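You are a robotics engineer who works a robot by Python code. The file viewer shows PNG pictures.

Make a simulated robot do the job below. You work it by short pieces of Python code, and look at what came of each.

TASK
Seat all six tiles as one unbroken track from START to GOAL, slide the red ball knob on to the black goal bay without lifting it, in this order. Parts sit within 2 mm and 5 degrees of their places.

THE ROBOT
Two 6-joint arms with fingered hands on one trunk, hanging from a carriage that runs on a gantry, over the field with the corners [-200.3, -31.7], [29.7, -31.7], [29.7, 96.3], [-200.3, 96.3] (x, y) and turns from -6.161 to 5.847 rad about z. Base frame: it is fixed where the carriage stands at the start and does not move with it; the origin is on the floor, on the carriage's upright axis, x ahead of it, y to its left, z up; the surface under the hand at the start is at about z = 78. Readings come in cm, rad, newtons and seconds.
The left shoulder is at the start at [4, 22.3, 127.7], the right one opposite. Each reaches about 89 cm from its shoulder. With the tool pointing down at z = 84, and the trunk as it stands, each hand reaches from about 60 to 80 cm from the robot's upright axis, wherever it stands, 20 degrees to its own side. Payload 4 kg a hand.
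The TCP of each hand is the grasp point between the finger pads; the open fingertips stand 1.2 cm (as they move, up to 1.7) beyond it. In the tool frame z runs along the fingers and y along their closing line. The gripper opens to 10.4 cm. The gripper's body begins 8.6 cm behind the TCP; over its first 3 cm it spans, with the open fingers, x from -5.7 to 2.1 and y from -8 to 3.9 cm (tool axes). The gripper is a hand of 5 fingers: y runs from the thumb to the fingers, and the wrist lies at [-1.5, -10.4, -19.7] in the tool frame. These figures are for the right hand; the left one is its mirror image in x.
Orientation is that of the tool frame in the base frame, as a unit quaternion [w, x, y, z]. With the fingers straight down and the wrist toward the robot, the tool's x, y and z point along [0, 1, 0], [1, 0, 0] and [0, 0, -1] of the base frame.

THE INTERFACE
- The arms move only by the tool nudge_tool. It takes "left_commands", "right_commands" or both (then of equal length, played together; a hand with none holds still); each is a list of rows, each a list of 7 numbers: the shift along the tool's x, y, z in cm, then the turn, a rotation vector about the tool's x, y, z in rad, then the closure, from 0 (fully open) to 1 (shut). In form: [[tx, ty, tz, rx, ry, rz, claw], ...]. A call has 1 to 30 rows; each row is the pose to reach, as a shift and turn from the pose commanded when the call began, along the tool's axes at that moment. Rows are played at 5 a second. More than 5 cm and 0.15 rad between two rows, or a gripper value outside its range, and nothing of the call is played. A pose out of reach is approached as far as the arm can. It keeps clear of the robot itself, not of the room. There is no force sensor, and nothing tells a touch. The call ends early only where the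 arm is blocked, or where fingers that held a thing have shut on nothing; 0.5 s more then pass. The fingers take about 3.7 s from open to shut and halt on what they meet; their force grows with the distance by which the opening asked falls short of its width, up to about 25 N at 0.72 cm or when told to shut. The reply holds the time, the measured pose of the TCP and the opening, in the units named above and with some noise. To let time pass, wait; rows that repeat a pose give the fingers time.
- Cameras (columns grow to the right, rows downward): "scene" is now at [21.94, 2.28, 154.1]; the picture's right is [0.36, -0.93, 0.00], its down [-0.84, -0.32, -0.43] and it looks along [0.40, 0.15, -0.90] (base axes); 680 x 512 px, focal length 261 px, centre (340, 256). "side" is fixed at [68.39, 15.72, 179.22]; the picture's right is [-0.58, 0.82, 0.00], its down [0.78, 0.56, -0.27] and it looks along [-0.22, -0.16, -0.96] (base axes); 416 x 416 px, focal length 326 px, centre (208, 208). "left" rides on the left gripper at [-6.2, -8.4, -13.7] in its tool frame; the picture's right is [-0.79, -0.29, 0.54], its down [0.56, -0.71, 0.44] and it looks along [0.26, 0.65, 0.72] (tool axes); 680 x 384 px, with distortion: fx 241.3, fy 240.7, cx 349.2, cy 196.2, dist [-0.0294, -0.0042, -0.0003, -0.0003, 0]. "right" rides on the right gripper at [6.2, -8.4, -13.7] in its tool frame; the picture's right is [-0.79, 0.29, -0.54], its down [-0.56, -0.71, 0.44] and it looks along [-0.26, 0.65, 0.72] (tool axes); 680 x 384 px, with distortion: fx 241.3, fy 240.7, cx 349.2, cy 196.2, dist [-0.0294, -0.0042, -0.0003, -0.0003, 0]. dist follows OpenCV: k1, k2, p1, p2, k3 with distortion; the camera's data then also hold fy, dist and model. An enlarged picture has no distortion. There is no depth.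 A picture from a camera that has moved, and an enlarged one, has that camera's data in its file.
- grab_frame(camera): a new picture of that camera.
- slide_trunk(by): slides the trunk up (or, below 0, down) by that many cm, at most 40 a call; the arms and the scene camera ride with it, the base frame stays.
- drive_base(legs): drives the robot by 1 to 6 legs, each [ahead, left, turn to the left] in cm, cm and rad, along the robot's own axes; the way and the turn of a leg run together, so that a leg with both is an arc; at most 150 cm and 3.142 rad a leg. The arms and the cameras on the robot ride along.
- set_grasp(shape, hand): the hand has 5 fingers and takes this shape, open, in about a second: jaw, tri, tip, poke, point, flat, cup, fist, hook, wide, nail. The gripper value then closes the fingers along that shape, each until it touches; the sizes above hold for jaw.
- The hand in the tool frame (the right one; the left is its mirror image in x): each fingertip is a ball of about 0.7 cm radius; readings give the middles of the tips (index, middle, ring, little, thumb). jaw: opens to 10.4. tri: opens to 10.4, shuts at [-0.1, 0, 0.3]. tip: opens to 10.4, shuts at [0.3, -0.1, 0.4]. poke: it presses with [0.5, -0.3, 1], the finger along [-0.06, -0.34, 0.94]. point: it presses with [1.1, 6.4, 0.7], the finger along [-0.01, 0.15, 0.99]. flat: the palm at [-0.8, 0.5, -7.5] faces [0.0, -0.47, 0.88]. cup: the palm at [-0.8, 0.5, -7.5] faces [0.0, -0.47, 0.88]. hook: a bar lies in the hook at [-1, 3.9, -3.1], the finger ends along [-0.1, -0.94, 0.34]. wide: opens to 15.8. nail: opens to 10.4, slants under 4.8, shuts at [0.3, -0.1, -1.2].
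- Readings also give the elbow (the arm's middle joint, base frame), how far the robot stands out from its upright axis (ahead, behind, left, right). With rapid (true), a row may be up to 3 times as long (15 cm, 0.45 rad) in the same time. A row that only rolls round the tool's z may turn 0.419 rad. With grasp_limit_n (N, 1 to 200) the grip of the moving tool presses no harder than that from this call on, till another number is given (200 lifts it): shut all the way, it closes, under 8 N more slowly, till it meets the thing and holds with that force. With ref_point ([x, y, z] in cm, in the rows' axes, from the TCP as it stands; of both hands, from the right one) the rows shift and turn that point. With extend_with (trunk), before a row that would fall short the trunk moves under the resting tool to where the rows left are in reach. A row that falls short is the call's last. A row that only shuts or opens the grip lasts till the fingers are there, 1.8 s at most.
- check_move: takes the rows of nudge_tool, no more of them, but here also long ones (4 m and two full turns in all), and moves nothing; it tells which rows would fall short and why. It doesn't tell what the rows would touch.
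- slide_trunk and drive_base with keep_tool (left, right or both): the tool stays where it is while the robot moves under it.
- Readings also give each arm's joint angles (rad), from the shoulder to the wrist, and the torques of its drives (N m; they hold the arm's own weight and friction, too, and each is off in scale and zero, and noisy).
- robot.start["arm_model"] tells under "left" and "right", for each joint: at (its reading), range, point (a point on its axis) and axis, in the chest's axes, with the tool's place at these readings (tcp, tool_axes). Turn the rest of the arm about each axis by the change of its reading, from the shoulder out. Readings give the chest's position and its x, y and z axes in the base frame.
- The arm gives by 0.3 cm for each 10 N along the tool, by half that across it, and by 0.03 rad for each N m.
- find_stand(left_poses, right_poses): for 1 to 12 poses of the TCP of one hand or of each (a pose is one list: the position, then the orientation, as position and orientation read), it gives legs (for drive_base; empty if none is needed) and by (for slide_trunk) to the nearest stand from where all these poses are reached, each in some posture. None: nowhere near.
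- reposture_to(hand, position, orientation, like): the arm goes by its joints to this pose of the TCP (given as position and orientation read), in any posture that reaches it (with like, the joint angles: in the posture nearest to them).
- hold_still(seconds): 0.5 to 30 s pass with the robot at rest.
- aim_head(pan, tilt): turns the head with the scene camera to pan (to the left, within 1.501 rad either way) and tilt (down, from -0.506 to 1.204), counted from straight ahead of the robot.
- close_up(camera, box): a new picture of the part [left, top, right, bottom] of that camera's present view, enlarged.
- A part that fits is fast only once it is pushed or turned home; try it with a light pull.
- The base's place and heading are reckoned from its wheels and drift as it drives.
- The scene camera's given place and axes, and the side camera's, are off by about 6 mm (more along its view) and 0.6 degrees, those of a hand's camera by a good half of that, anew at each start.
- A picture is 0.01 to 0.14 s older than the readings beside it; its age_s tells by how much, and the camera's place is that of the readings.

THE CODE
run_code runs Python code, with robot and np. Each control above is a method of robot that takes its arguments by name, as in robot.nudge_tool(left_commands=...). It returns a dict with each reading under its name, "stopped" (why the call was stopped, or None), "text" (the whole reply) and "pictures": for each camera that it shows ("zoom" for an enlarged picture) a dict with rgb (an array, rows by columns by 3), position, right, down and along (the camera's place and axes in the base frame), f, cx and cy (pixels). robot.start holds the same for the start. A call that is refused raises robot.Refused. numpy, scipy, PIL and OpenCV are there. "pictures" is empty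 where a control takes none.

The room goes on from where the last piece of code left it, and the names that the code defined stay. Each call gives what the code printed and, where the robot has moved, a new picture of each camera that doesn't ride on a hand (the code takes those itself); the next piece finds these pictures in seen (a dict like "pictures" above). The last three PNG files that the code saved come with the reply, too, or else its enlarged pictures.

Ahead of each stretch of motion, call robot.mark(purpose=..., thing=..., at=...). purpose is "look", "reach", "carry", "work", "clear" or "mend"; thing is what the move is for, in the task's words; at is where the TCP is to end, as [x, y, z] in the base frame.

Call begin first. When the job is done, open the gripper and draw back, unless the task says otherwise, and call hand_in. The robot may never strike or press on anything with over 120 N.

Request:
begin()

```text
The code runs in /workdir/runs/start0.
time_s: 0.0
left_position: [49.13, 37.85, 105.37]
left_orientation: [0.001, 0.707, 0.707, -0.001]
left_width: 10.38
left_shape: jaw
left_fingertips: [[-1.11, 5.8, 0.28], [1.08, 5.88, 0.38], [3.18, 5.88, 0.0], [5.57, 5.45, -1.79], [-0.02, -5.89, 0.17]]
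left_joint angles: [0.335, 0.656, 0.0, 2.208, 0.635, -1.775, 0.38]
left_joint torques: [13.13, 7.07, -0.03, 4.17, -0.7, 0.65, -0.09]
left_elbow: [15.72, 43.42, 103.05]
right_position: [59.29, -42.51, 103.75]
right_orientation: [0.0, 0.707, 0.707, 0.0]
right_width: 10.38
right_shape: jaw
right_fingertips: [[1.08, 5.81, 0.23], [-0.96, 5.86, 0.36], [-3.09, 5.87, -0.04], [-5.48, 5.46, -1.82], [-0.06, -5.9, 0.18]]
right_joint angles: [0.604, 0.49, 0.0, 1.721, 0.49, -1.662, 0.07]
right_joint torques: [24.99, 10.56, -0.08, 7.72, -1.07, 1.06, 0.16]
right_elbow: [23.82, -38.75, 104.16]
trunk travel left (down, up): [-53.0, 27.0]
robot x, y, heading: [0.06, -0.23, 0.001]
stands out: [66.8, 9.4, 51.0, 48.7]
chest position: [0.14, 0.06, 127.63]
chest axes: [[1.0, 0.0, 0.0], [0.0, 1.0, 0.0], [0.0, 0.0, 1.0]]
head pan, tilt: [0.367, 1.129]
at 0 s; pictures: scene, side
```

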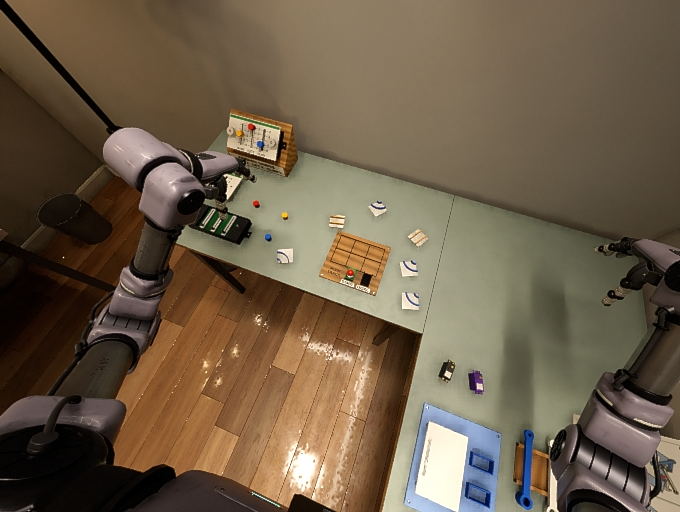

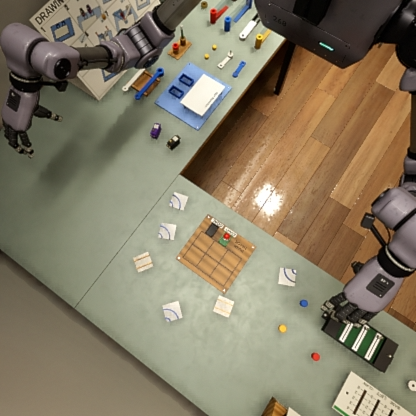

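```python
from PIL import Image
import cv2
def save(p,name,scale=1):
    im=Image.fromarray(p['rgb'].astype('uint8'))
    if scale!=1: im=im.resize((int(im.width*scale),int(im.height*scale)),Image.LANCZOS)
    im.save(name)
def info(p): return {k:v for k,v in p.items() if k!='rgb'}
a=robot.close_up(camera='scene',box=[265,185,440,320]); z1=a['pictures']['zoom']; print(info(z1),z1['rgb'].shape)
b=robot.close_up(camera='scene',box=[310,222,400,302]); z2=b['pictures']['zoom']; print(info(z2),z2['rgb'].shape)
c=robot.close_up(camera='side',box=[170,205,262,297]); z3=c['pictures']['zoom']; print(info(z3),z3['rgb'].shape)
print(robot.start.keys())
print(robot.start['arm_model'])
```

```text
{'position': array([ 21.94,   2.28, 154.1 ]), 'right': array([ 0.3582, -0.9336,  0.    ]), 'down': array([-0.8438, -0.3238, -0.4281]), 'along': array([ 0.3997,  0.1533, -0.9037]), 'f': 989.9, 'cx': 292.6, 'cy': 269.3, 'age_s': 0.031} (512, 680, 3)
{'position': array([ 21.94,   2.28, 154.1 ]), 'right': array([ 0.3582, -0.9336,  0.    ]), 'down': array([-0.8438, -0.3238, -0.4281]), 'along': array([ 0.3997,  0.1533, -0.9037]), 'f': 1670.5, 'cx': 244.0, 'cy': 217.6, 'age_s': 0.031} (512, 680, 3)
{'position': array([ 68.39,  15.72, 179.22]), 'right': array([-0.5782,  0.8159,  0.    ]), 'down': array([ 0.7848,  0.5561, -0.2736]), 'along': array([-0.2232, -0.1582, -0.9618]), 'f': 1474.8, 'cx': 171.8, 'cy': 13.6, 'age_s': 0.054} (416, 416, 3)
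dict_keys(['stopped', 'text', 'time_s', 'left_position', 'left_orientation', 'left_width', 'left_shape', 'left_fingertips', 'left_joint angles', 'left_joint torques', 'left_elbow', 'right_position', 'right_orientation', 'right_width', 'right_shape', 'right_fingertips', 'right_joint angles', 'right_joint torques', 'right_elbow', 'trunk travel left (down, up)', 'robot x, y, heading', 'stands out', 'chest position', 'chest axes', 'head pan, tilt', 'pictures', 'arm_model'])
{'left': {'at': [0.33545, 0.65642, 0.0, 2.20837, 0.63547, -1.7757, 0.38013], 'range': [[-1.15192, 2.96706], [-0.40143, 2.56563], [0.0, 0.0], [0.03491, 2.51327], [-2.86234, 2.86234], [-2.00713, 2.00713], [-3.00197, 3.00197]], 'point': [[4.0, 15.24, 0.0], [4.0, 22.3, 0.0], [6.69, 28.6, -7.72], [15.83, 43.3, -24.74], [24.13, 41.2, -18.95], [38.66, 39.38, -2.65], [41.97, 39.38, -7.04]], 'axis': [[0.0, -1.0, 0.0], [0.9443, 0.0, 0.3291], [0.0, 0.0, 0.0], [0.2009, -0.7922, -0.5763], [-0.6036, 0.3633, -0.7097], [-0.2963, -0.9286, -0.2233], [-0.6018, 0.0, 0.7986]], 'slides': [False, False, False, False, False, False, False], 'tcp': [49.11, 37.88, -22.38], 'tool_axes': [[-0.0001, 1.0, 0.0], [1.0, 0.0001, 0.0], [0.0, 0.0, -1.0]]}, 'right': {'at': [0.60301, 0.48956, 0.0, 1.72159, 0.49096, -1.6612, 0.07069], 'range': [[-1.15192, 2.96706], [-0.40143, 2.56563], [0.0, 0.0], [0.03491, 2.51327], [-2.86234, 2.86234], [-2.00713, 2.00713], [-3.00197, 3.00197]], 'point': [[4.0, -15.23, 0.0], [4.0, -22.3, 0.0], [9.17, -27.15, -7.5], [23.72, -38.48, -23.29], [32.89, -39.19, -18.59], [48.77, -43.95, -4.25], [52.08, -43.95, -8.64]], 'axis': [[0.0, -1.0, 0.0], [-0.8236, 0.0, -0.5672], [0.0, 0.0, 0.0], [-0.2667, -0.8825, 0.3873], [0.7391, 0.0706, 0.6699], [0.0564, -0.9975, 0.0429], [0.6018, -0.0003, -0.7987]], 'slides': [False, False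, False, False, False, False, False], 'tcp': [59.21, -42.46, -23.98], 'tool_axes': [[0.0, 1.0, -0.0004], [1.0, 0.0, -0.0001], [-0.0001, -0.0004, -1.0]]}}
at 0 s; pictures: 002_zoom.png, 003_zoom.png, 004_zoom.png
```

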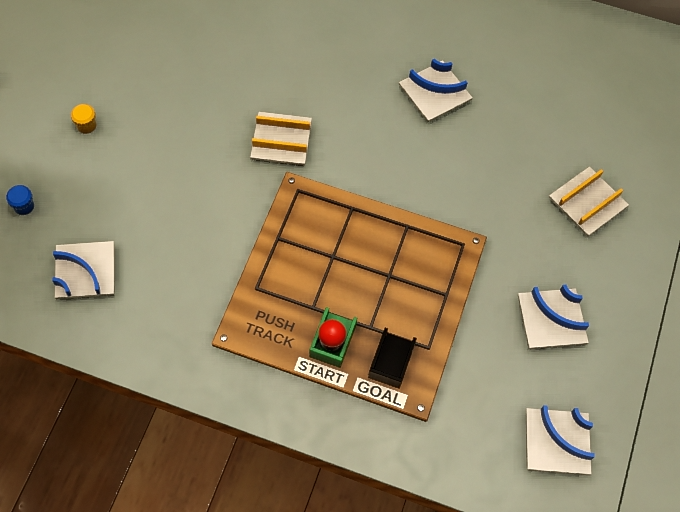

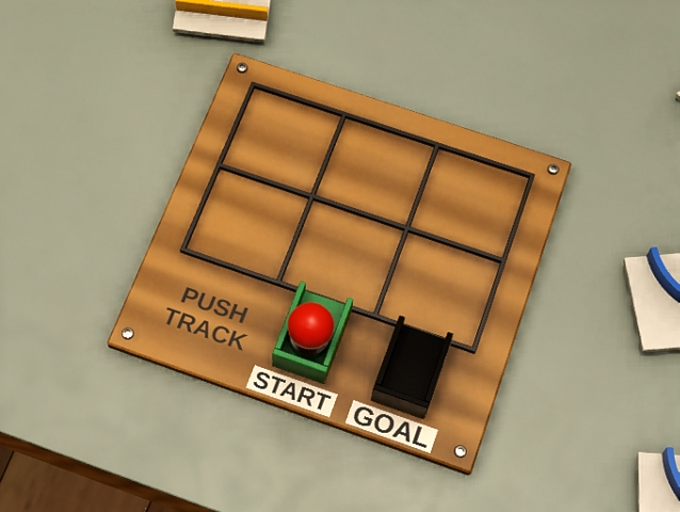

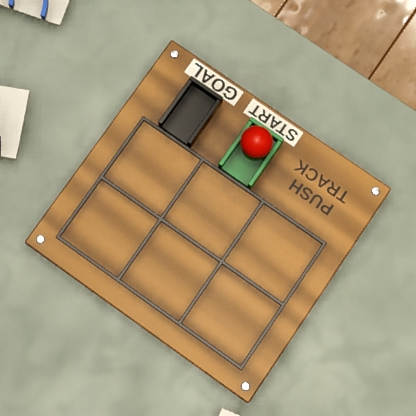

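```python
sc={'A':(285,256),'B':(337,221),'C':(377,208),'D':(418,237),'E':(409,268),'F':(410,300),'S':(355,278)}
sd={'A':(288,276),'B':(224,306),'C':(172,312),'D':(143,261),'E':(167,232),'F':(179,201),'S':(222,236)}
Z={}
for k in sc:
    u,v=sc[k]; Z['sc'+k]=robot.close_up(camera='scene',box=[u-28,v-21,u+28,v+21])['pictures']['zoom']
    u,v=sd[k]; Z['sd'+k]=robot.close_up(camera='side',box=[u-21,v-21,u+21,v+21])['pictures']['zoom']
    print(k,Z['sc'+k]['f'],Z['sd'+k]['f'])
def grid(ims,n):
    h,w=ims[0].shape[:2]
    while len(ims)%n: ims=ims+[np.zeros_like(ims[0])]
    return np.vstack([np.hstack(ims[i:i+n]) for i in range(0,len(ims),n)])
Image.fromarray(grid([Z['sc'+k]['rgb'][:,84:596] for k in 'ABCDEF'],3)).save('a.png')
Image.fromarray(grid([Z['sd'+k]['rgb'] for k in 'ABCDEF'],3)).save('b.png')
save(Z['scS'],'c.png')
```

```text
A 3169.5 3230.6
B 3169.5 3230.6
C 3169.5 3230.6
D 3169.5 3230.6
E 3169.5 3230.6
F 3169.5 3230.6
S 3169.5 3230.6
at 0 s; pictures: a.png, b.png, c.png
```

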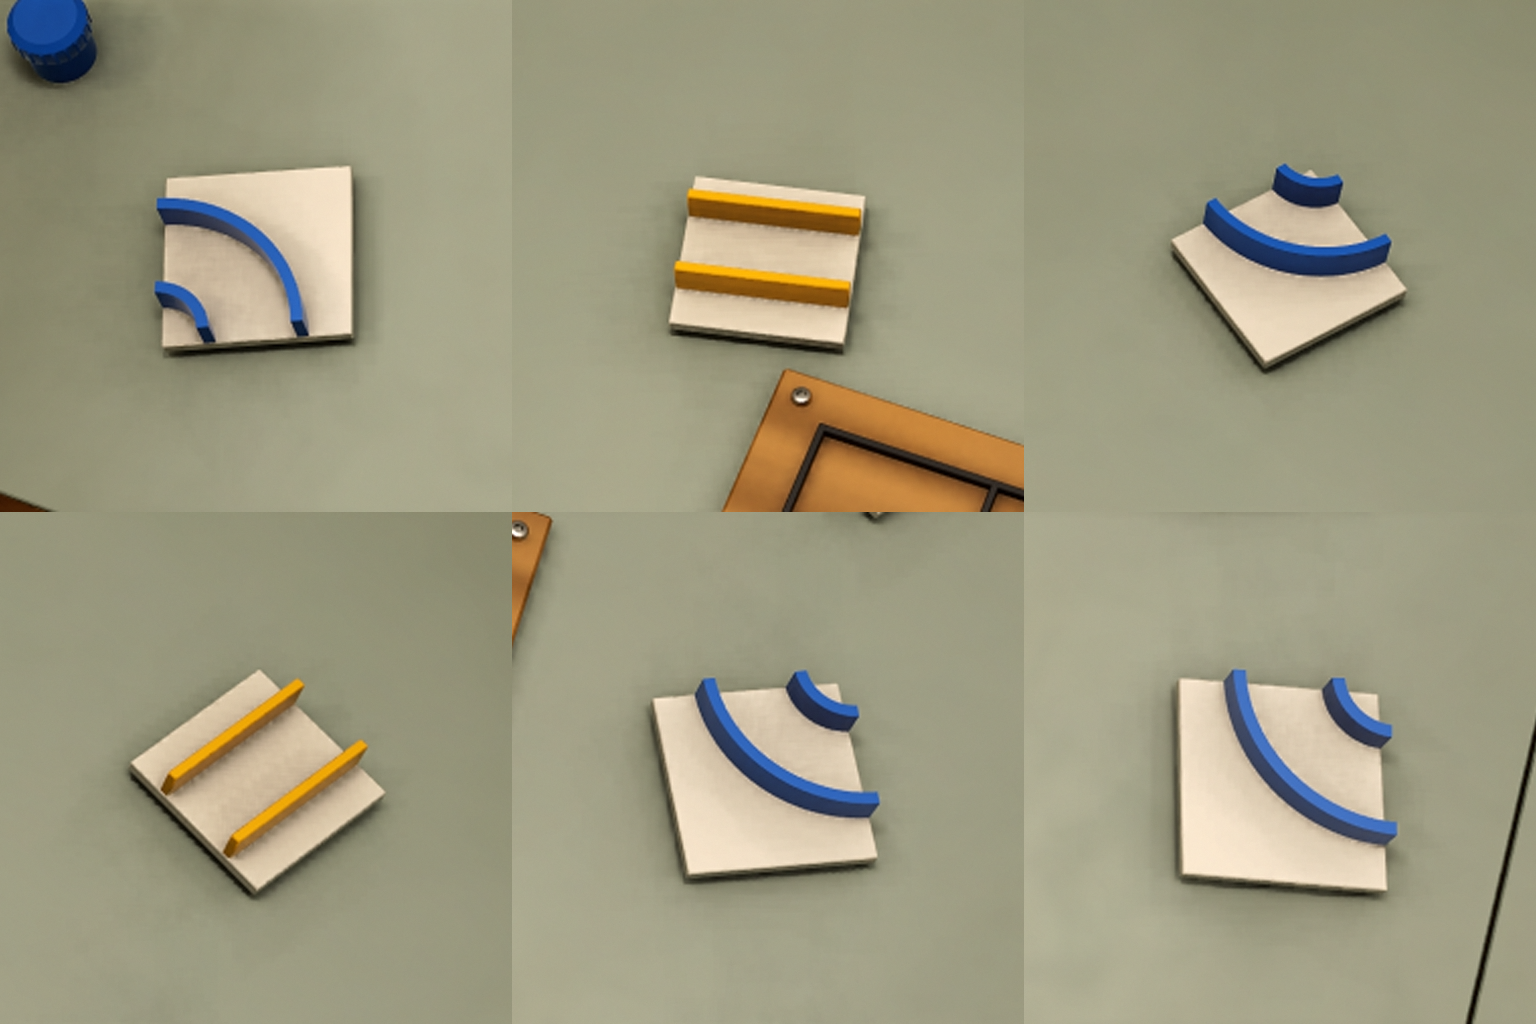

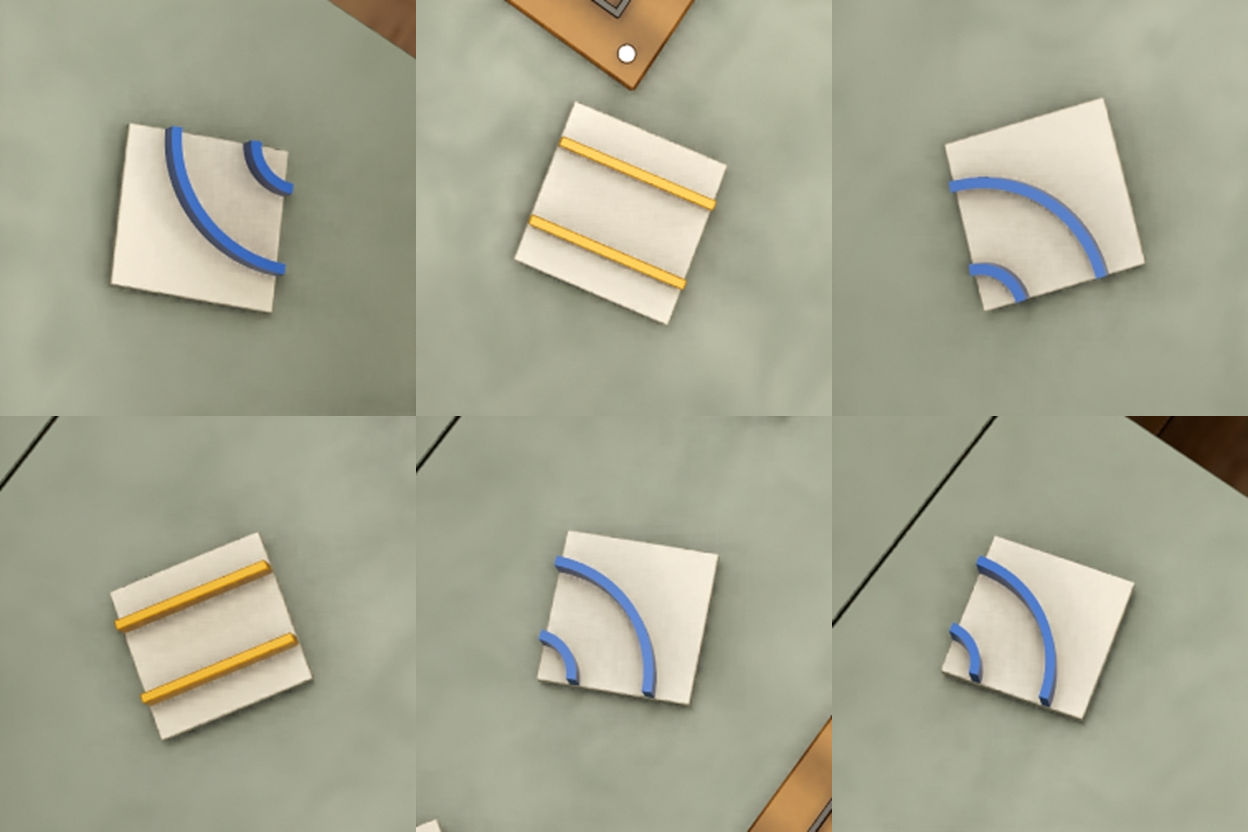

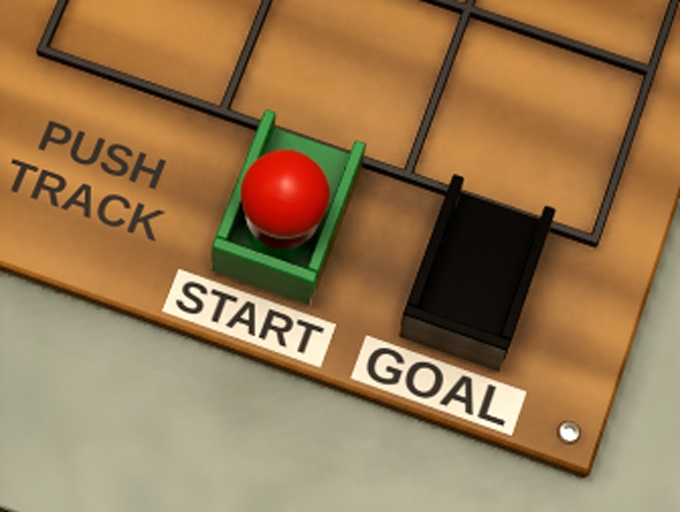

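```python
from scipy.spatial.transform import Rotation as Rot
from scipy.optimize import least_squares
np.set_printoptions(precision=2,suppress=True,linewidth=160)
def ray(p,u,v):
    d=np.array(p['along'])+np.array(p['right'])*(u-p['cx'])/p['f']+np.array(p['down'])*(v-p['cy'])/p.get('fy',p['f'])
    return np.array(p['position'],float),d/np.linalg.norm(d)
def onz(p,u,v,z):
    o,d=ray(p,u,v); return o+d*(z-o[2])/d[2]
def proj(p,X):
    X=np.asarray(X,float)-np.array(p['position']); z=X@np.array(p['along'])
    return np.stack([p['cx']+p['f']*(X@np.array(p['right']))/z,p['cy']+p.get('fy',p['f'])*(X@np.array(p['down']))/z],-1)
def tri(obs):
    A=np.zeros((3,3));b=np.zeros(3);rs=[ray(*o) for o in obs]
    for o,d in rs:
        M=np.eye(3)-np.outer(d,d);A+=M;b+=M@o
    X=np.linalg.solve(A,b)
    return X,[round(float(np.linalg.norm(np.cross(X-o,d))),2) for o,d in rs]
# corners: first = arc centre corner, then CCW seen from above
csc={'A':[(163,347),(353,333),(351,166),(167,179)],
'B':[(670,323),(843,344),(865,197),(696,176)],
'C':[(1310,170),(1172,241),(1266,362),(1406,290)],
'D':[(131,764),(256,890),(385,792),(259,670)],
'E':[(837,683),(653,699),(688,875),(877,856)],
'F':[(1378,695),(1179,679),(1183,873),(1387,889)]}
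csd={'A':[(289,151),(129,123),(111,284),(271,312)],
'B':[(727,165),(576,101),(514,258),(667,324)],
'C':[(985,311),(1144,263),(1103,97),(945,145)],
'D':[(312,678),(258,532),(111,593),(163,740)],
'E':[(538,679),(689,704),(718,555),(569,530)],
'F':[(942,671),(1083,719),(1134,583),(995,536)]}
for i,k in enumerate('ABCDEF'):
    csc[k]=np.array(csc[k],float)-[(i%3)*512-84,(i//3)*512]
    csd[k]=np.array(csd[k],float)-[(i%3)*416,(i//3)*416]
    P=[]
    for a,b in zip(csc[k],csd[k]):
        X,e=tri([(Z['sc'+k],*a),(Z['sd'+k],*b)]);P.append(X);print(k,X,e)
    P=np.array(P);print('  c',P.mean(0),'sides',np.linalg.norm(P-np.roll(P,1,0),axis=1))
for a,b in zip([(242,68),(553,169),(460,451),(127,333),(254,85),(533,176),(473,351),(182,249),(311,325)],[(245.5,386),(40.5,239),(174,54),(375.5,191),(242,368),(59,237),(143,117),(325,243),(256,141.5)]):
    print(tri([(z2,*a),(z3,*b)]))
for h in ['left','right']:
    p=robot.grab_frame(camera=h)['pictures'][h]; print(info(p)); save(p,h+'.png',1.5)
```

```text
A [45.67 32.41 79.04] [0.04, 0.04]
A [47.79 27.97 79.07] [0.05, 0.05]
A [52.18 30.1  79.04] [0.07, 0.07]
A [50.08 34.48 79.04] [0.08, 0.08]
  c [48.93 31.24 79.05] sides [4.87 4.91 4.88 4.86]
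B [64.06 22.32 79.06] [0.1, 0.1]
B [65.15 17.6  79.05] [0.11, 0.11]
B [69.89 18.69 79.09] [0.14, 0.14]
B [68.8  23.41 79.14] [0.12, 0.12]
  c [66.97 20.5  79.09] sides [4.86 4.84 4.86 4.84]
C [80.25  9.53 79.12] [0.17, 0.17]
C [76.49 12.52 79.02] [0.15, 0.15]
C [73.42  8.73 79.14] [0.15, 0.15]
C [77.23  5.73 79.08] [0.16, 0.16]
  c [76.85  9.13 79.09] sides [4.85 4.8  4.88 4.85]
D [69.76 -3.45 79.05] [0.14, 0.14]
D [67.19 -7.55 79.09] [0.16, 0.16]
D [ 71.3  -10.07  79.17] [0.15, 0.15]
D [73.86 -5.98 79.13] [0.15, 0.15]
  c [70.52 -6.76 79.11] sides [4.82 4.84 4.82 4.83]
E [61.88 -7.69 79.22] [0.11, 0.11]
E [59.77 -3.36 79.15] [0.11, 0.11]
E [55.41 -5.5  79.09] [0.12, 0.12]
E [57.52 -9.8  79.3 ] [0.12, 0.12]
  c [58.65 -6.59 79.19] sides [4.84 4.82 4.85 4.8 ]
F [ 51.74 -11.22  79.19] [0.08, 0.08]
F [50.4  -6.57 79.17] [0.08, 0.08]
F [45.76 -7.92 79.21] [0.08, 0.08]
F [ 47.1  -12.55  79.28] [0.09, 0.09]
  c [48.75 -9.57 79.21] sides [4.83 4.85 4.83 4.82]
(array([63.12, 18.06, 79.11]), [0.12, 0.12])
(array([63.2 ,  1.31, 79.2 ]), [0.13, 0.13])
(array([47.47,  1.2 , 79.22]), [0.1, 0.1])
(array([47.37, 17.96, 79.16]), [0.09, 0.09])
(array([62.33, 17.16, 79.21]), [0.05, 0.05])
(array([62.39,  2.2 , 79.3 ]), [0.07, 0.07])
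(array([52.38,  2.1 , 79.33]), [0.14, 0.14])
(array([52.34, 17.1 , 79.37]), [0.09, 0.09])
(array([49.81,  9.55, 82.03]), [0.09, 0.09])
{'position': array([ 40.79,  31.59, 118.94]), 'right': array([-0.29, -0.79, -0.54]), 'down': array([-0.71,  0.56, -0.44]), 'along': array([ 0.65,  0.26, -0.72]), 'f': 241.3, 'cx': 349.2, 'cy': 196.2, 'fy': 240.7, 'dist': array([-0.03, -0.  , -0.  , -0.  ,  0.  ]), 'model': 'radial', 'age_s': 0.05}
{'position': array([ 50.79, -36.32, 117.38]), 'right': array([ 0.29, -0.79,  0.54]), 'down': array([-0.71, -0.56, -0.44]), 'along': array([ 0.65, -0.26, -0.72]), 'f': 241.3, 'cx': 349.2, 'cy': 196.2, 'fy': 240.7, 'dist': array([-0.03, -0.  , -0.  , -0.  ,  0.  ]), 'model': 'radial', 'age_s': 0.027}
at 0 s; pictures: left.png, right.png
```

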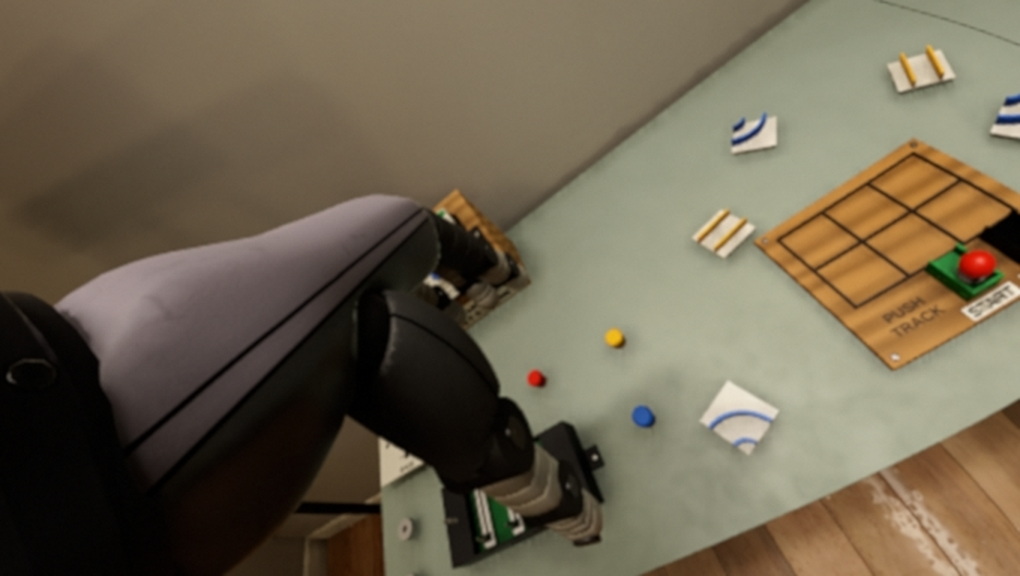

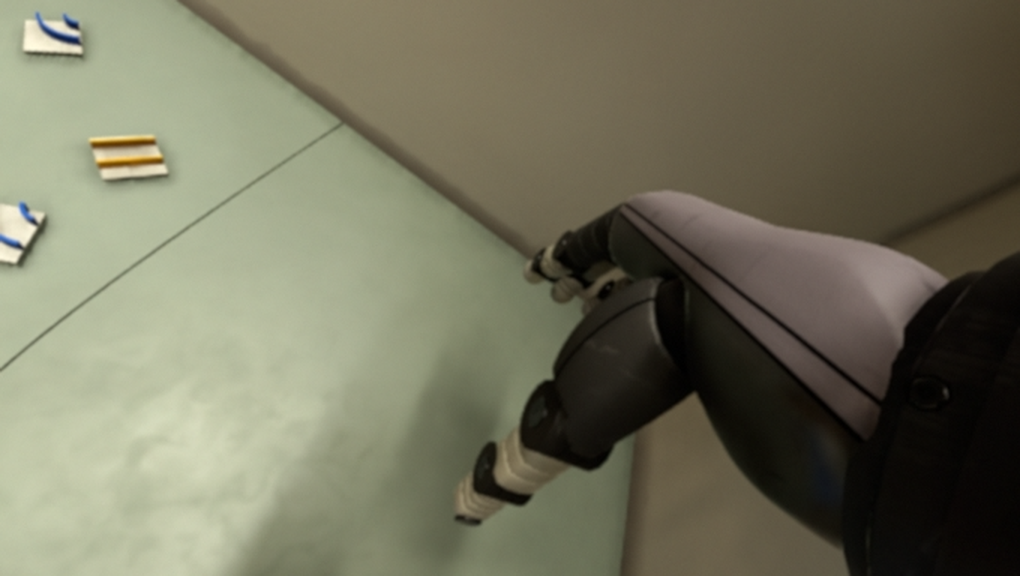

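```python
def cu(cam,box): return robot.close_up(camera=cam,box=[float(x) for x in box])['pictures']['zoom']
def cuc(cam,u,v,hw):
    W,H={'scene':(680,512),'side':(416,416)}.get(cam,(680,384)); hh=hw*H/W
    u=min(max(u,hw),W-hw); v=min(max(v,hh),H-hh)
    return cu(cam,[u-hw,v-hh,u+hw,v+hh])
Z['rD']=cuc('right',86,105,50);Z['rC']=cuc('right',36,25,50)
Z['lD']=cuc('left',614,47,50);Z['lC']=cuc('left',503,89,50);Z['lB']=cuc('left',482,155,50);Z['lA']=cuc('left',492,278,50);Z['lS']=cuc('left',650,180,50)
Z['lbd']=cuc('left',580,170,150)
Image.fromarray(grid([Z[k]['rgb'] for k in ['rD','rC','lD','lC','lB','lA']],2)).save('a.png')
save(Z['lS'],'b.png',2);save(Z['lbd'],'c.png',2)
print(info(Z['rD']))
```

```text
{'position': array([ 50.79, -36.32, 117.38]), 'right': array([ 0.29, -0.79,  0.54]), 'down': array([-0.71, -0.56, -0.44]), 'along': array([ 0.65, -0.26, -0.72]), 'f': 1319.3, 'cx': 1880.3, 'cy': 729.1, 'age_s': 0.027}
at 0 s; pictures: a.png, b.png, c.png
```

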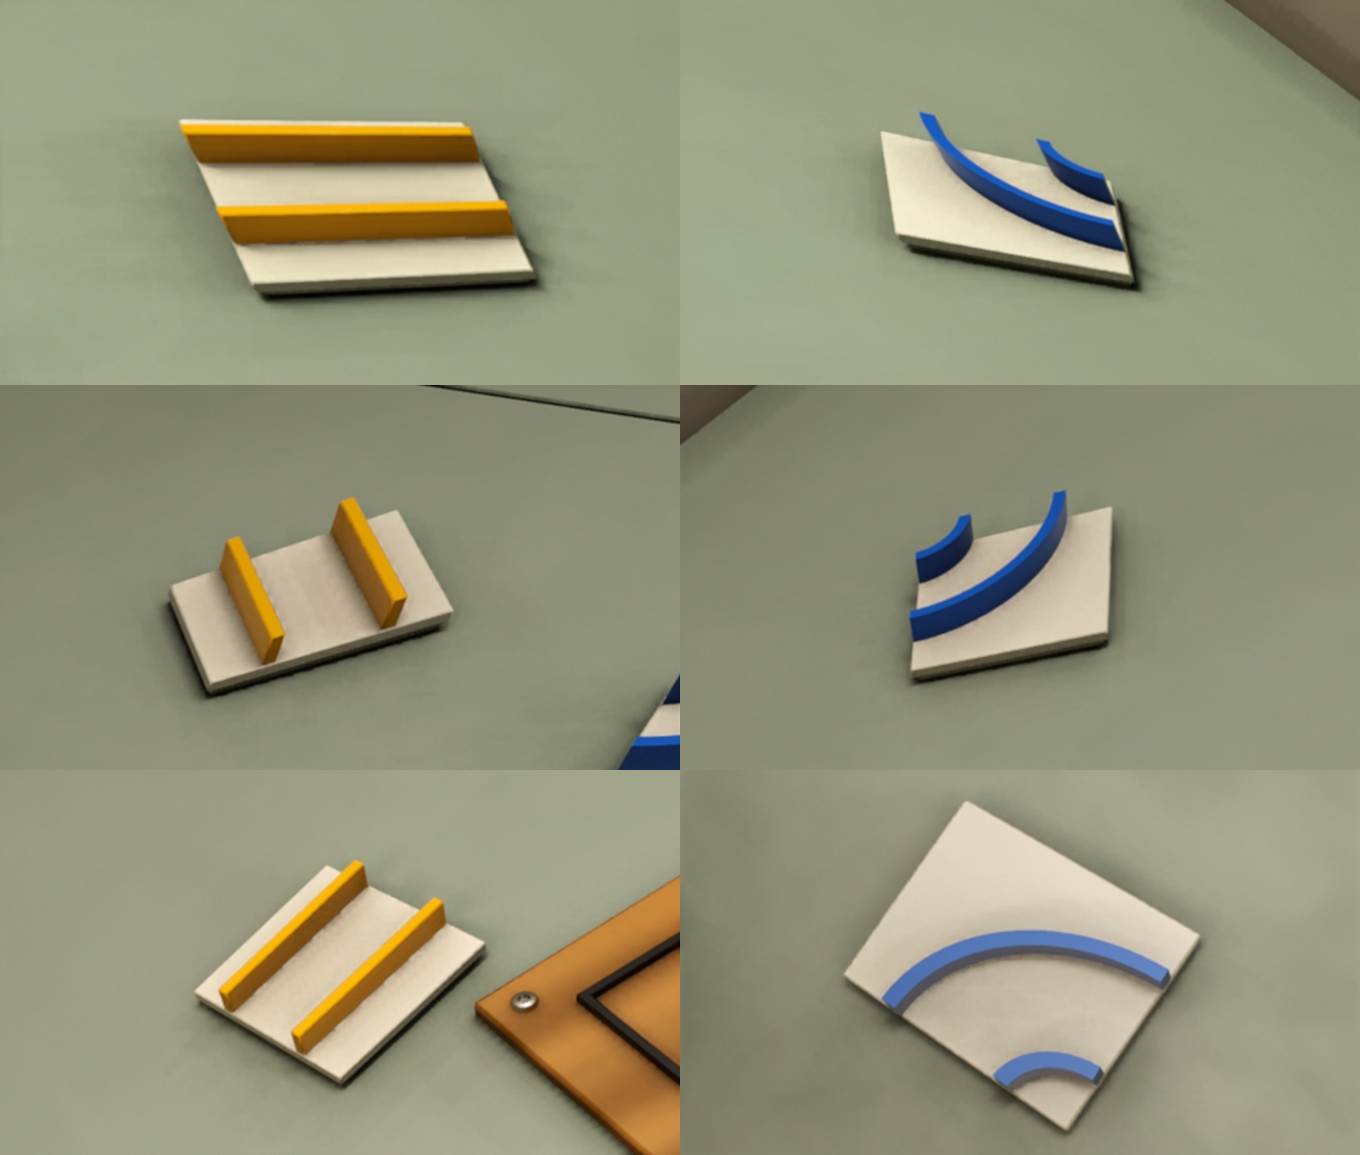

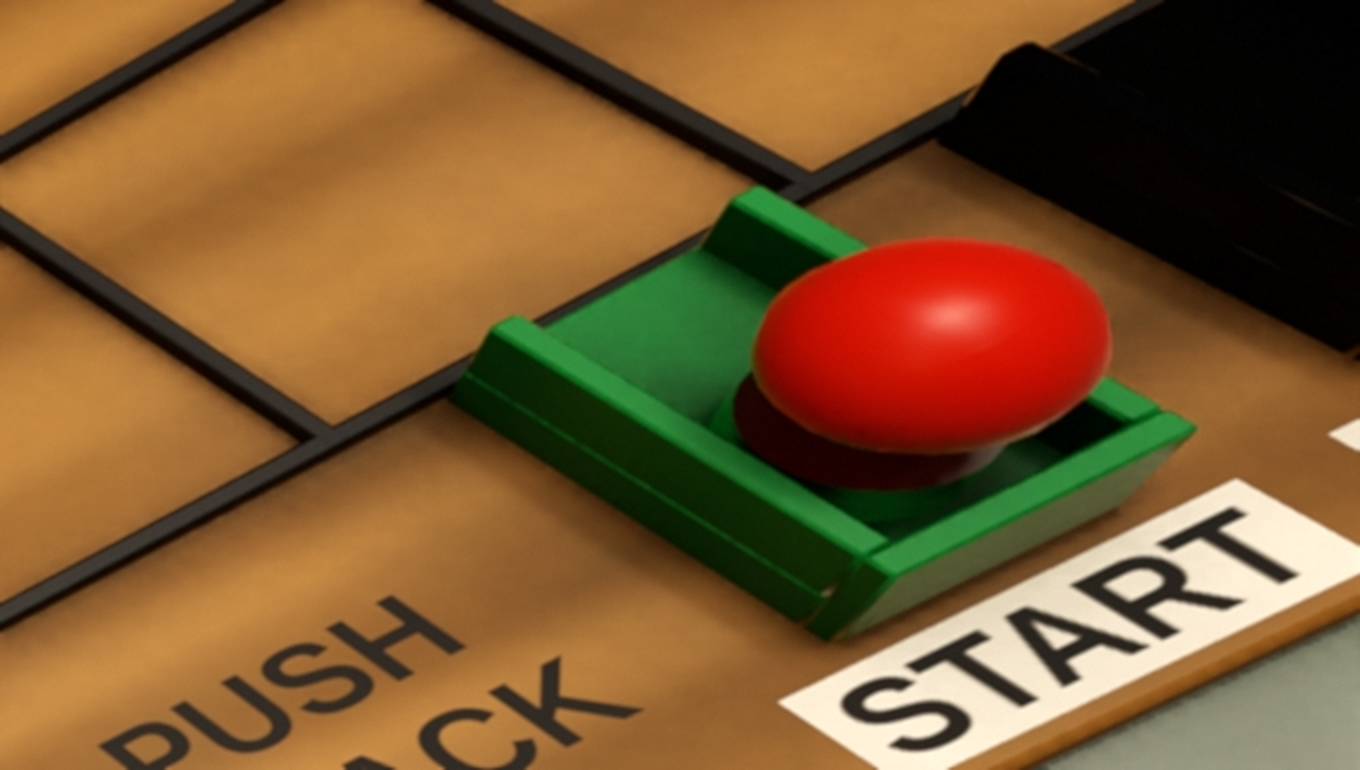

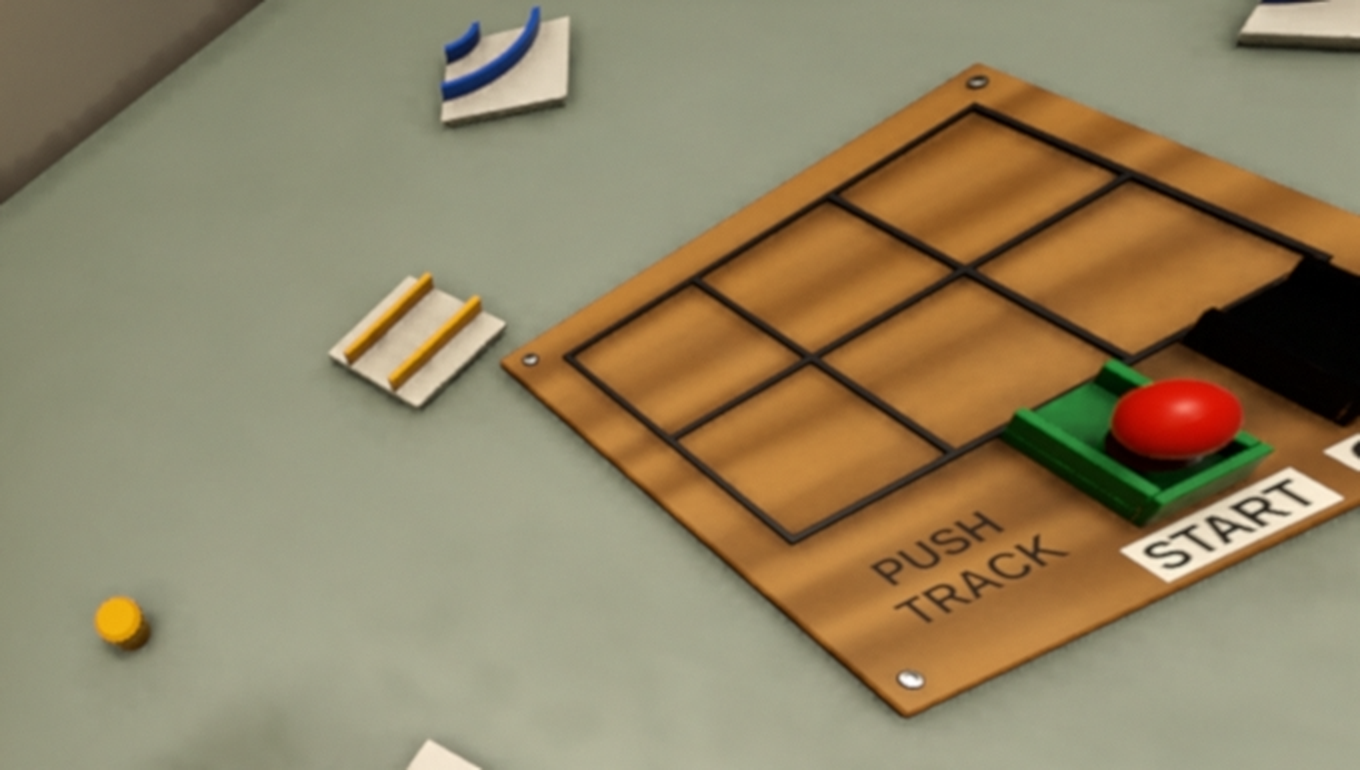

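```python
from scipy.ndimage import map_coordinates,gaussian_filter
def Rz(a): c,s=np.cos(a),np.sin(a); return np.array([[c,-s,0],[s,c,0],[0,0,1.]])
# shape params
SH=dict(a=2.43,h=0.8,gi=1.1,go=1.4,c=2.5,L=2.35,p=5.0,w=0.13,gh=0.2)
def seg(p,q,n,m=0.08):
    p=np.array(p,float);q=np.array(q,float);t=np.linspace(m,1-m,n)[:,None]
    return p+(q-p)*t,np.tile((q-p)/np.linalg.norm(q-p),(n,1))
def model(kind,S):
    # origin: middle of the plate top. curve: arc centre at (+c,+c); straight: rails along x. lab 0 plate edge, 1 rail top edge, N outward normal
    E=[];a=S['a']
    def add(PT,N,lab): E.append((PT[0],PT[1],np.broadcast_to(np.array(N,float),PT[0].shape),np.full(len(PT[0]),lab)))
    if kind in 'cs':
        for p,q,N in [((a,-a),(a,a),(1,0,0)),((a,a),(-a,a),(0,1,0)),((-a,a),(-a,-a),(-1,0,0)),((-a,-a),(a,-a),(0,-1,0))]:
            add(seg((*p,0),(*q,0),24,0.03),N,0)
    if kind=='s':
        for s in(1,-1):
            add(seg((-S['L'],s*S['go'],S['h']),(S['L'],s*S['go'],S['h']),14),(0,s,0),1)
            add(seg((-S['L'],s*S['gi'],S['h']),(S['L'],s*S['gi'],S['h']),14),(0,-s,0),1)
            add(seg((-S['L'],s*S['go'],0),(S['L'],s*S['go'],0),14),(0,s,0),2)
            add(seg((-S['L'],s*S['gi'],0),(S['L'],s*S['gi'],0),14),(0,-s,0),2)
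    if kind=='c':
        c=S['c']
        for r,sg,n in[(c+S['go'],1,18),(c+S['gi'],-1,18),(c-S['gi'],1,8),(c-S['go'],-1,8)]:
            t=np.pi+np.linspace(0.35/r,np.pi/2-0.35/r,n);U=np.c_[np.cos(t),np.sin(t),0*t];T=np.c_[-np.sin(t),np.cos(t),0*t]
            add((U*r+[c,c,S['h']],T),U*sg,1);add((U*r+[c,c,0],T),U*sg,2)
    if kind=='g': # grid: origin middle of grid on the board's top. lab 3 top edge, 4 foot edge
        p,w,gh=S['p'],S['w'],S['gh']
        for z,lab in((gh,3),(0,4)):
          for s in(1,-1):
            for i in(-1,0,1):
                for j in(-1.5,-.5,.5):
                    if i==-1 and j<0: continue
                    add(seg((i*p+s*w,j*p,z),(i*p+s*w,(j+1)*p,z),8,.12),(s,0,0),lab)
            for j in(-1.5,-.5,.5,1.5):
                for i in(-1,0):
                    add(seg((i*p,j*p+s*w,z),((i+1)*p,j*p+s*w,z),8,.12),(0,s,0),lab)
    return [np.concatenate([e[i] for e in E]) for i in range(4)]
def inrail(kind,S,Q):
    x,y,z=Q[...,0],Q[...,1],Q[...,2]
    d=np.abs(y) if kind=='s' else np.abs(np.hypot(x-S['c'],y-S['c'])-S['c'])
    return (d>S['gi']-.0)&(d<S['go']+.0)&(np.abs(x)<S['a'])&(np.abs(y)<S['a'])&(z<S['h'])&(z>0)
def feats(p):
    if '_f' not in p:
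        im=gaussian_filter(p['rgb'].astype(float),(0.8,0.8,0)); p['_f']=im
    return p['_f']
def measure(p,cam,kind,S,R,t,rng=0.15,minc=14):
    P,T,N,lab=model(kind,S); o=(np.array(cam['position'])-t)@R
    V=o-P;V/=np.linalg.norm(V,axis=1)[:,None];fn=(V*N).sum(1)
    ok=(lab==0)|(((lab==1)|(lab==3))&(fn<0))|(((lab==2)|(lab==4))&(fn>0.0))
    if kind in'cs':
        s=np.linspace(0.06,2.2,60)
        for off in(0.02,0.12,):
            sg=np.where(lab==0,-1,1)[:,None]
            ok&=~inrail(kind,S,(P+N*off*sg)[:,None]+V[:,None]*s[None,:,None]).any(1)
    W=P@R.T+t;uv=proj(cam,W);tu=proj(cam,W+0.01*T@R.T)-uv;n=np.c_[-tu[:,1],tu[:,0]];n/=np.linalg.norm(n,axis=1)[:,None]
    nu=((proj(cam,W+0.01*N@R.T)-uv)*n).sum(1)*100;n*=np.sign(nu)[:,None]
    dep=(W-cam['position'])@cam['along'];sc_=cam['f']/np.maximum(dep,1)
    im=feats(p);H,Wd=im.shape[:2];out=[]
    for i in np.where(ok&(dep>3))[0]:
        r=max(3,rng*sc_[i]);k=int(max(2.5,0.05*sc_[i])*2);s=np.arange(-r-k/2,r+k/2+.01,0.5);q=uv[i]+s[:,None]*n[i]
        if q.min()<1 or q[:,0].max()>Wd-2 or q[:,1].max()>H-2: continue
        c=np.stack([map_coordinates(im[...,j],[q[:,1]-.5,q[:,0]-.5],order=1) for j in range(3)],1)
        lum=c.mean(1)
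        if lab[i]==0: f=c[:,0]
        elif lab[i] in(1,2): f=-c[:,0] if kind=='c' else -c[:,2]
        else: f=-c[:,0]
        g=-(np.gradient(gaussian_filter(f,1.2)));g2=g.copy();g2[:k]=-1e9;g2[-k:]=-1e9;j=int(np.argmax(g2))
        if j<=k or j>=len(s)-k-1: continue
        ci,co=c[j-k],c[j+k]
        if f[j-k]-f[j+k]<minc: continue
        white=lambda c:c[0]>95 and c[0]>=c[1]-1 and c[2]>0.62*c[0]
        if lab[i]==0 and not white(ci): continue
        if lab[i] in(1,2):
            if kind=='c' and not ci[2]>ci[0]+15: continue
            if kind=='s' and not ci[2]<0.6*ci[0]: continue
            if not white(co): continue
        if lab[i]>2 and not(co[2]<0.68*co[0] and co[0]>co[1]*1.12 and ci[0]<0.75*co[0]): continue
        d=0.5*(g[j-1]-g[j+1])/(g[j-1]-2*g[j]+g[j+1]-1e-9)
        out.append((i,*(uv[i]+(s[j]+0.5*np.clip(d,-1,1))*n[i]),*n[i],sc_[i]))
    return np.array(out).reshape(-1,6)
def resid(m,cam,P,R,t):
    uv=proj(cam,P[m[:,0].astype(int)]@R.T+t); return ((uv-m[:,1:3])*m[:,3:5]).sum(1)/m[:,5]
def camcorr(p,e):
    M=np.array([p['right'],p['down'],p['along']]).T;U,_,Vt=np.linalg.svd(M);M=U@Vt
    M2=M@Rot.from_rotvec(e[3:]).as_matrix()
    return dict(position=np.array(p['position'])+M@e[:3],right=M2[:,0],down=M2[:,1],along=M2[:,2],f=p['f'],cx=p['cx'],cy=p['cy'])
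def overlay(p,cam,items,ms=None,k=1):
    im=cv2.resize(p['rgb'].astype('uint8'),None,fx=k,fy=k,interpolation=cv2.INTER_CUBIC)
    for j,(kind,R,t) in enumerate(items):
        P=model(kind,SH)[0]
        for u,v in proj(cam,P@R.T+t):
            if abs(u)<5000 and abs(v)<5000: cv2.circle(im,(int(u*k),int(v*k)),1,(255,0,0),-1)
    for m in ms or []:
        for r in m: cv2.circle(im,(int(r[1]*k),int(r[2]*k)),1,(0,255,0),-1)
    return im
KIND=dict(A='c',B='s',C='c',D='s',E='c',F='c',G='g')
d2r=np.pi/180
OB=dict(A=[48.93,31.24,(160.3-45)*d2r],B=[66.97,20.5,-77*d2r],C=[76.85,9.13,(6.7-45)*d2r],D=[70.52,-6.76,-31.5*d2r],E=[58.65,-6.59,(-18.8-45)*d2r],F=[48.75,-9.57,(-28.9-45)*d2r],G=[57.36,9.64,0.004])
def fit1(p,cam,kind,x,z,rngs=(0.5,0.25,0.12,0.08)):
    x=np.array(x,float);P=model(kind,SH)[0]
    for rng in rngs:
        m=measure(p,cam,kind,SH,Rz(x[2]),np.r_[x[:2],z],rng)
        if len(m)<8: return x,z,m,9
        r=least_squares(lambda y:np.r_[resid(m,cam,P,Rz(y[2]),np.r_[y[:2],y[3]]),(y[3]-79)*0.02],np.r_[x,z],loss='soft_l1',f_scale=0.02);x=r.x[:3];z=r.x[3]
    return x,z,m,np.median(np.abs(r.fun))
OBS=[]
for k in 'ABCDEF':
    for pre,cn in(('sc','scene'),('sd','side')):
        p=Z[pre+k];x,z,m,e=fit1(p,p,KIND[k],OB[k],79.1,(0.25,0.15,0.08));print(k,pre,x,round(z,2),len(m),round(e,3));OBS.append(dict(p=p,cam=cn,ob=k,m=m,st=0))
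for p,cn in((z2,'scene'),(z3,'side')):
    x,z,m,e=fit1(p,p,'g',OB['G'],79.1,(0.25,0.15,0.1));print('G',x,z,len(m),e);OBS.append(dict(p=p,cam=cn,ob='G',m=m,st=0))
for key,uv in dict(rD=[(180,121),(463,123),(533,271),(252,284)],rC=[(201,132),(432,181),(450,275),(216,233)],lD=[(171,202),(399,126),(453,224),(211,299)],lC=[(238,170),(432,122),(428,246),(231,285)],lB=[(196,225),(327,98),(487,174),(341,310)],lA=[(165,206),(286,33),(520,168),(386,362)]).items():
    print(key,np.mean([onz(Z[key],*q,79.1) for q in uv],0),OB[key[1]])
```

```text
A sc [48.72 31.12  2.01] 79.54 115 0.005
A sd [49.02 31.14  2.01] 79.37 116 0.007
B sc [66.71 20.52 -1.34] 79.49 116 0.01
B sd [67.03 20.41 -1.34] 79.12 144 0.009
C sc [76.68  9.26 -0.67] 79.26 100 0.006
C sd [76.88  8.99 -0.68] 79.25 134 0.012
D sc [70.5  -6.63 -0.55] 79.1 128 0.008
D sd [70.55 -6.89 -0.56] 79.27 127 0.007
E sc [58.63 -6.49 -1.12] 79.16 111 0.009
E sd [58.68 -6.72 -1.12] 79.17 134 0.012
F sc [48.78 -9.51 -1.29] 79.06 116 0.01
F sd [48.78 -9.65 -1.3 ] 79.28 128 0.009
G [57.5   9.77  0.01] 78.79638930995534 240 0.00450009094547629
G [57.42  9.54  0.  ] 79.04652002534228 174 0.025823584110282693
rD [70.45 -7.7  79.1 ] [70.52, -6.76, -0.5497787143782138]
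rC [76.82  8.09 79.1 ] [76.85, 9.13, -0.6684611035138281]
lD [69.84 -7.27 79.1 ] [70.52, -6.76, -0.5497787143782138]
lC [76.25  8.56 79.1 ] [76.85, 9.13, -0.6684611035138281]
lB [66.35 19.98 79.1 ] [66.97, 20.5, -1.3439035240356338]
lA [48.47 30.77 79.1 ] [48.93, 31.24, 2.012364627549462]
at 0 s; pictures: none, as the robot has not moved
```

```python
for key,c0 in dict(rD=[70.45,-7.7],rC=[76.82,8.09],lD=[69.84,-7.27],lC=[76.25,8.56],lB=[66.35,19.98],lA=[48.47,30.77]).items():
    k=key[1];p=Z[key];x,z,m,e=fit1(p,p,KIND[k],c0+[OB[k][2]],79.1,(0.2,0.12,0.08));print(key,x,round(z,2),len(m),round(e,3));OBS.append(dict(p=p,cam='left' if key[0]=='l' else 'right',ob=k,m=m,st=0))
p=Z['lbd'];c0=np.mean([onz(p,u/2,v/2,79.3) for u,v in[(811,357),(965,270)]],0);x,z,m,e=fit1(p,p,'g',[c0[0],c0[1],0.004],79.1,(0.25,0.15,0.1));print(x,z,len(m),e);OBS.append(dict(p=p,cam='left',ob='G',m=m,st=0))
CAMS=['scene','side','left','right'];SIG={c:np.r_[.35,.35,.5,.006,.006,.006]*(1 if c in('scene','side') else .55) for c in CAMS}
SK=['a','h','gi','go','c','w','gh']
def unpack(y):
    ce={c:y[6*i:6*i+6] for i,c in enumerate(CAMS)};ob={k:y[24+3*i:27+3*i] for i,k in enumerate('ABCDEFG')};S=dict(SH);S.update(zip(SK,y[47:]));return ce,ob,y[45],y[46],S
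def fun(y):
    ce,ob,zt,zb,S=unpack(y);M={k:model(k,S)[0] for k in'csg'};r=[]
    for o in OBS:
        x=ob[o['ob']];r.append(resid(o['m'],camcorr(o['p'],ce[o['cam']]),M[KIND[o['ob']]],Rz(x[2]),np.r_[x[:2],zb if o['ob']=='G' else zt])/0.03)
    r=np.concatenate(r);r=np.sign(r)*np.sqrt(np.log1p(r*r))
    return np.concatenate([r]+[ce[c]/SIG[c] for c in CAMS])
y0=np.r_[np.zeros(24),np.concatenate([OB[k] for k in'ABCDEFG']),79,79,[SH[k] for k in SK]]
r=least_squares(fun,y0,x_scale='jac');CE,OB1,zt,zb,S1=unpack(r.x)
print({c:CE[c]/SIG[c] for c in CE});print({k:(v[:2],round(v[2]/d2r,1)) for k,v in OB1.items()});print(zt,zb,{k:round(float(v),3) for k,v in S1.items()},np.median(np.abs(r.fun))*0.03)
C=np.linalg.inv(r.jac.T@r.jac);print(np.sqrt(np.diag(C))[42:])
SH.update(S1)
ims=[]
for i in(14,15,16,17,18,20):
    o=OBS[i];x=OB1[o['ob']];ims.append(overlay(o['p'],camcorr(o['p'],CE[o['cam']]),[(KIND[o['ob']],Rz(x[2]),np.r_[x[:2],zb if o['ob']=='G' else zt])],[o['m']]))
Image.fromarray(grid(ims,2)).save('a.png')
```

```text
rD [70.48 -7.64 -0.56] 79.04 95 0.004
rC [76.82  8.09 -0.68] 79.11 97 0.01
lD [69.74 -7.11 -0.56] 79.26 113 0.009
lC [76.1   8.63 -0.68] 79.26 97 0.009
lB [66.32 20.01 -1.35] 79.27 109 0.004
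lA [48.51 30.75  2.01] 79.07 105 0.003
[56.91  9.08  0.  ] 78.85102752377905 240 0.017152403652573162
{'scene': array([-0.57,  0.81, -0.32, -0.51,  1.21,  0.64]), 'side': array([-0.06, -0.11,  0.63,  0.58, -0.14,  0.28]), 'left': array([-0.51, -0.86,  0.68, -1.27,  0.15, -0.07]), 'right': array([-0.07,  0.35, -0.36, -0.52, -1.46, -0.84])}
{'A': (array([48.69, 30.82]), np.float64(115.1)), 'B': (array([66.73, 20.01]), np.float64(-77.0)), 'C': (array([76.58,  8.57]), np.float64(-38.7)), 'D': (array([70.22, -7.35]), np.float64(-32.1)), 'E': (array([58.32, -7.14]), np.float64(-64.2)), 'F': (array([ 48.37, -10.1 ]), np.float64(-74.2)), 'G': (array([57.09,  9.16]), np.float64(0.2))}
78.76487737652278 78.81823072818129 {'a': 2.445, 'h': 0.994, 'gi': 1.061, 'go': 1.35, 'c': 2.54, 'L': 2.35, 'p': 5.0, 'w': 0.152, 'gh': 0.064} 0.006701960840876321
[0.14 0.12 0.   0.15 0.15 0.   0.01 0.   0.   0.01 0.   0.01]
at 0 s; pictures: a.png
```

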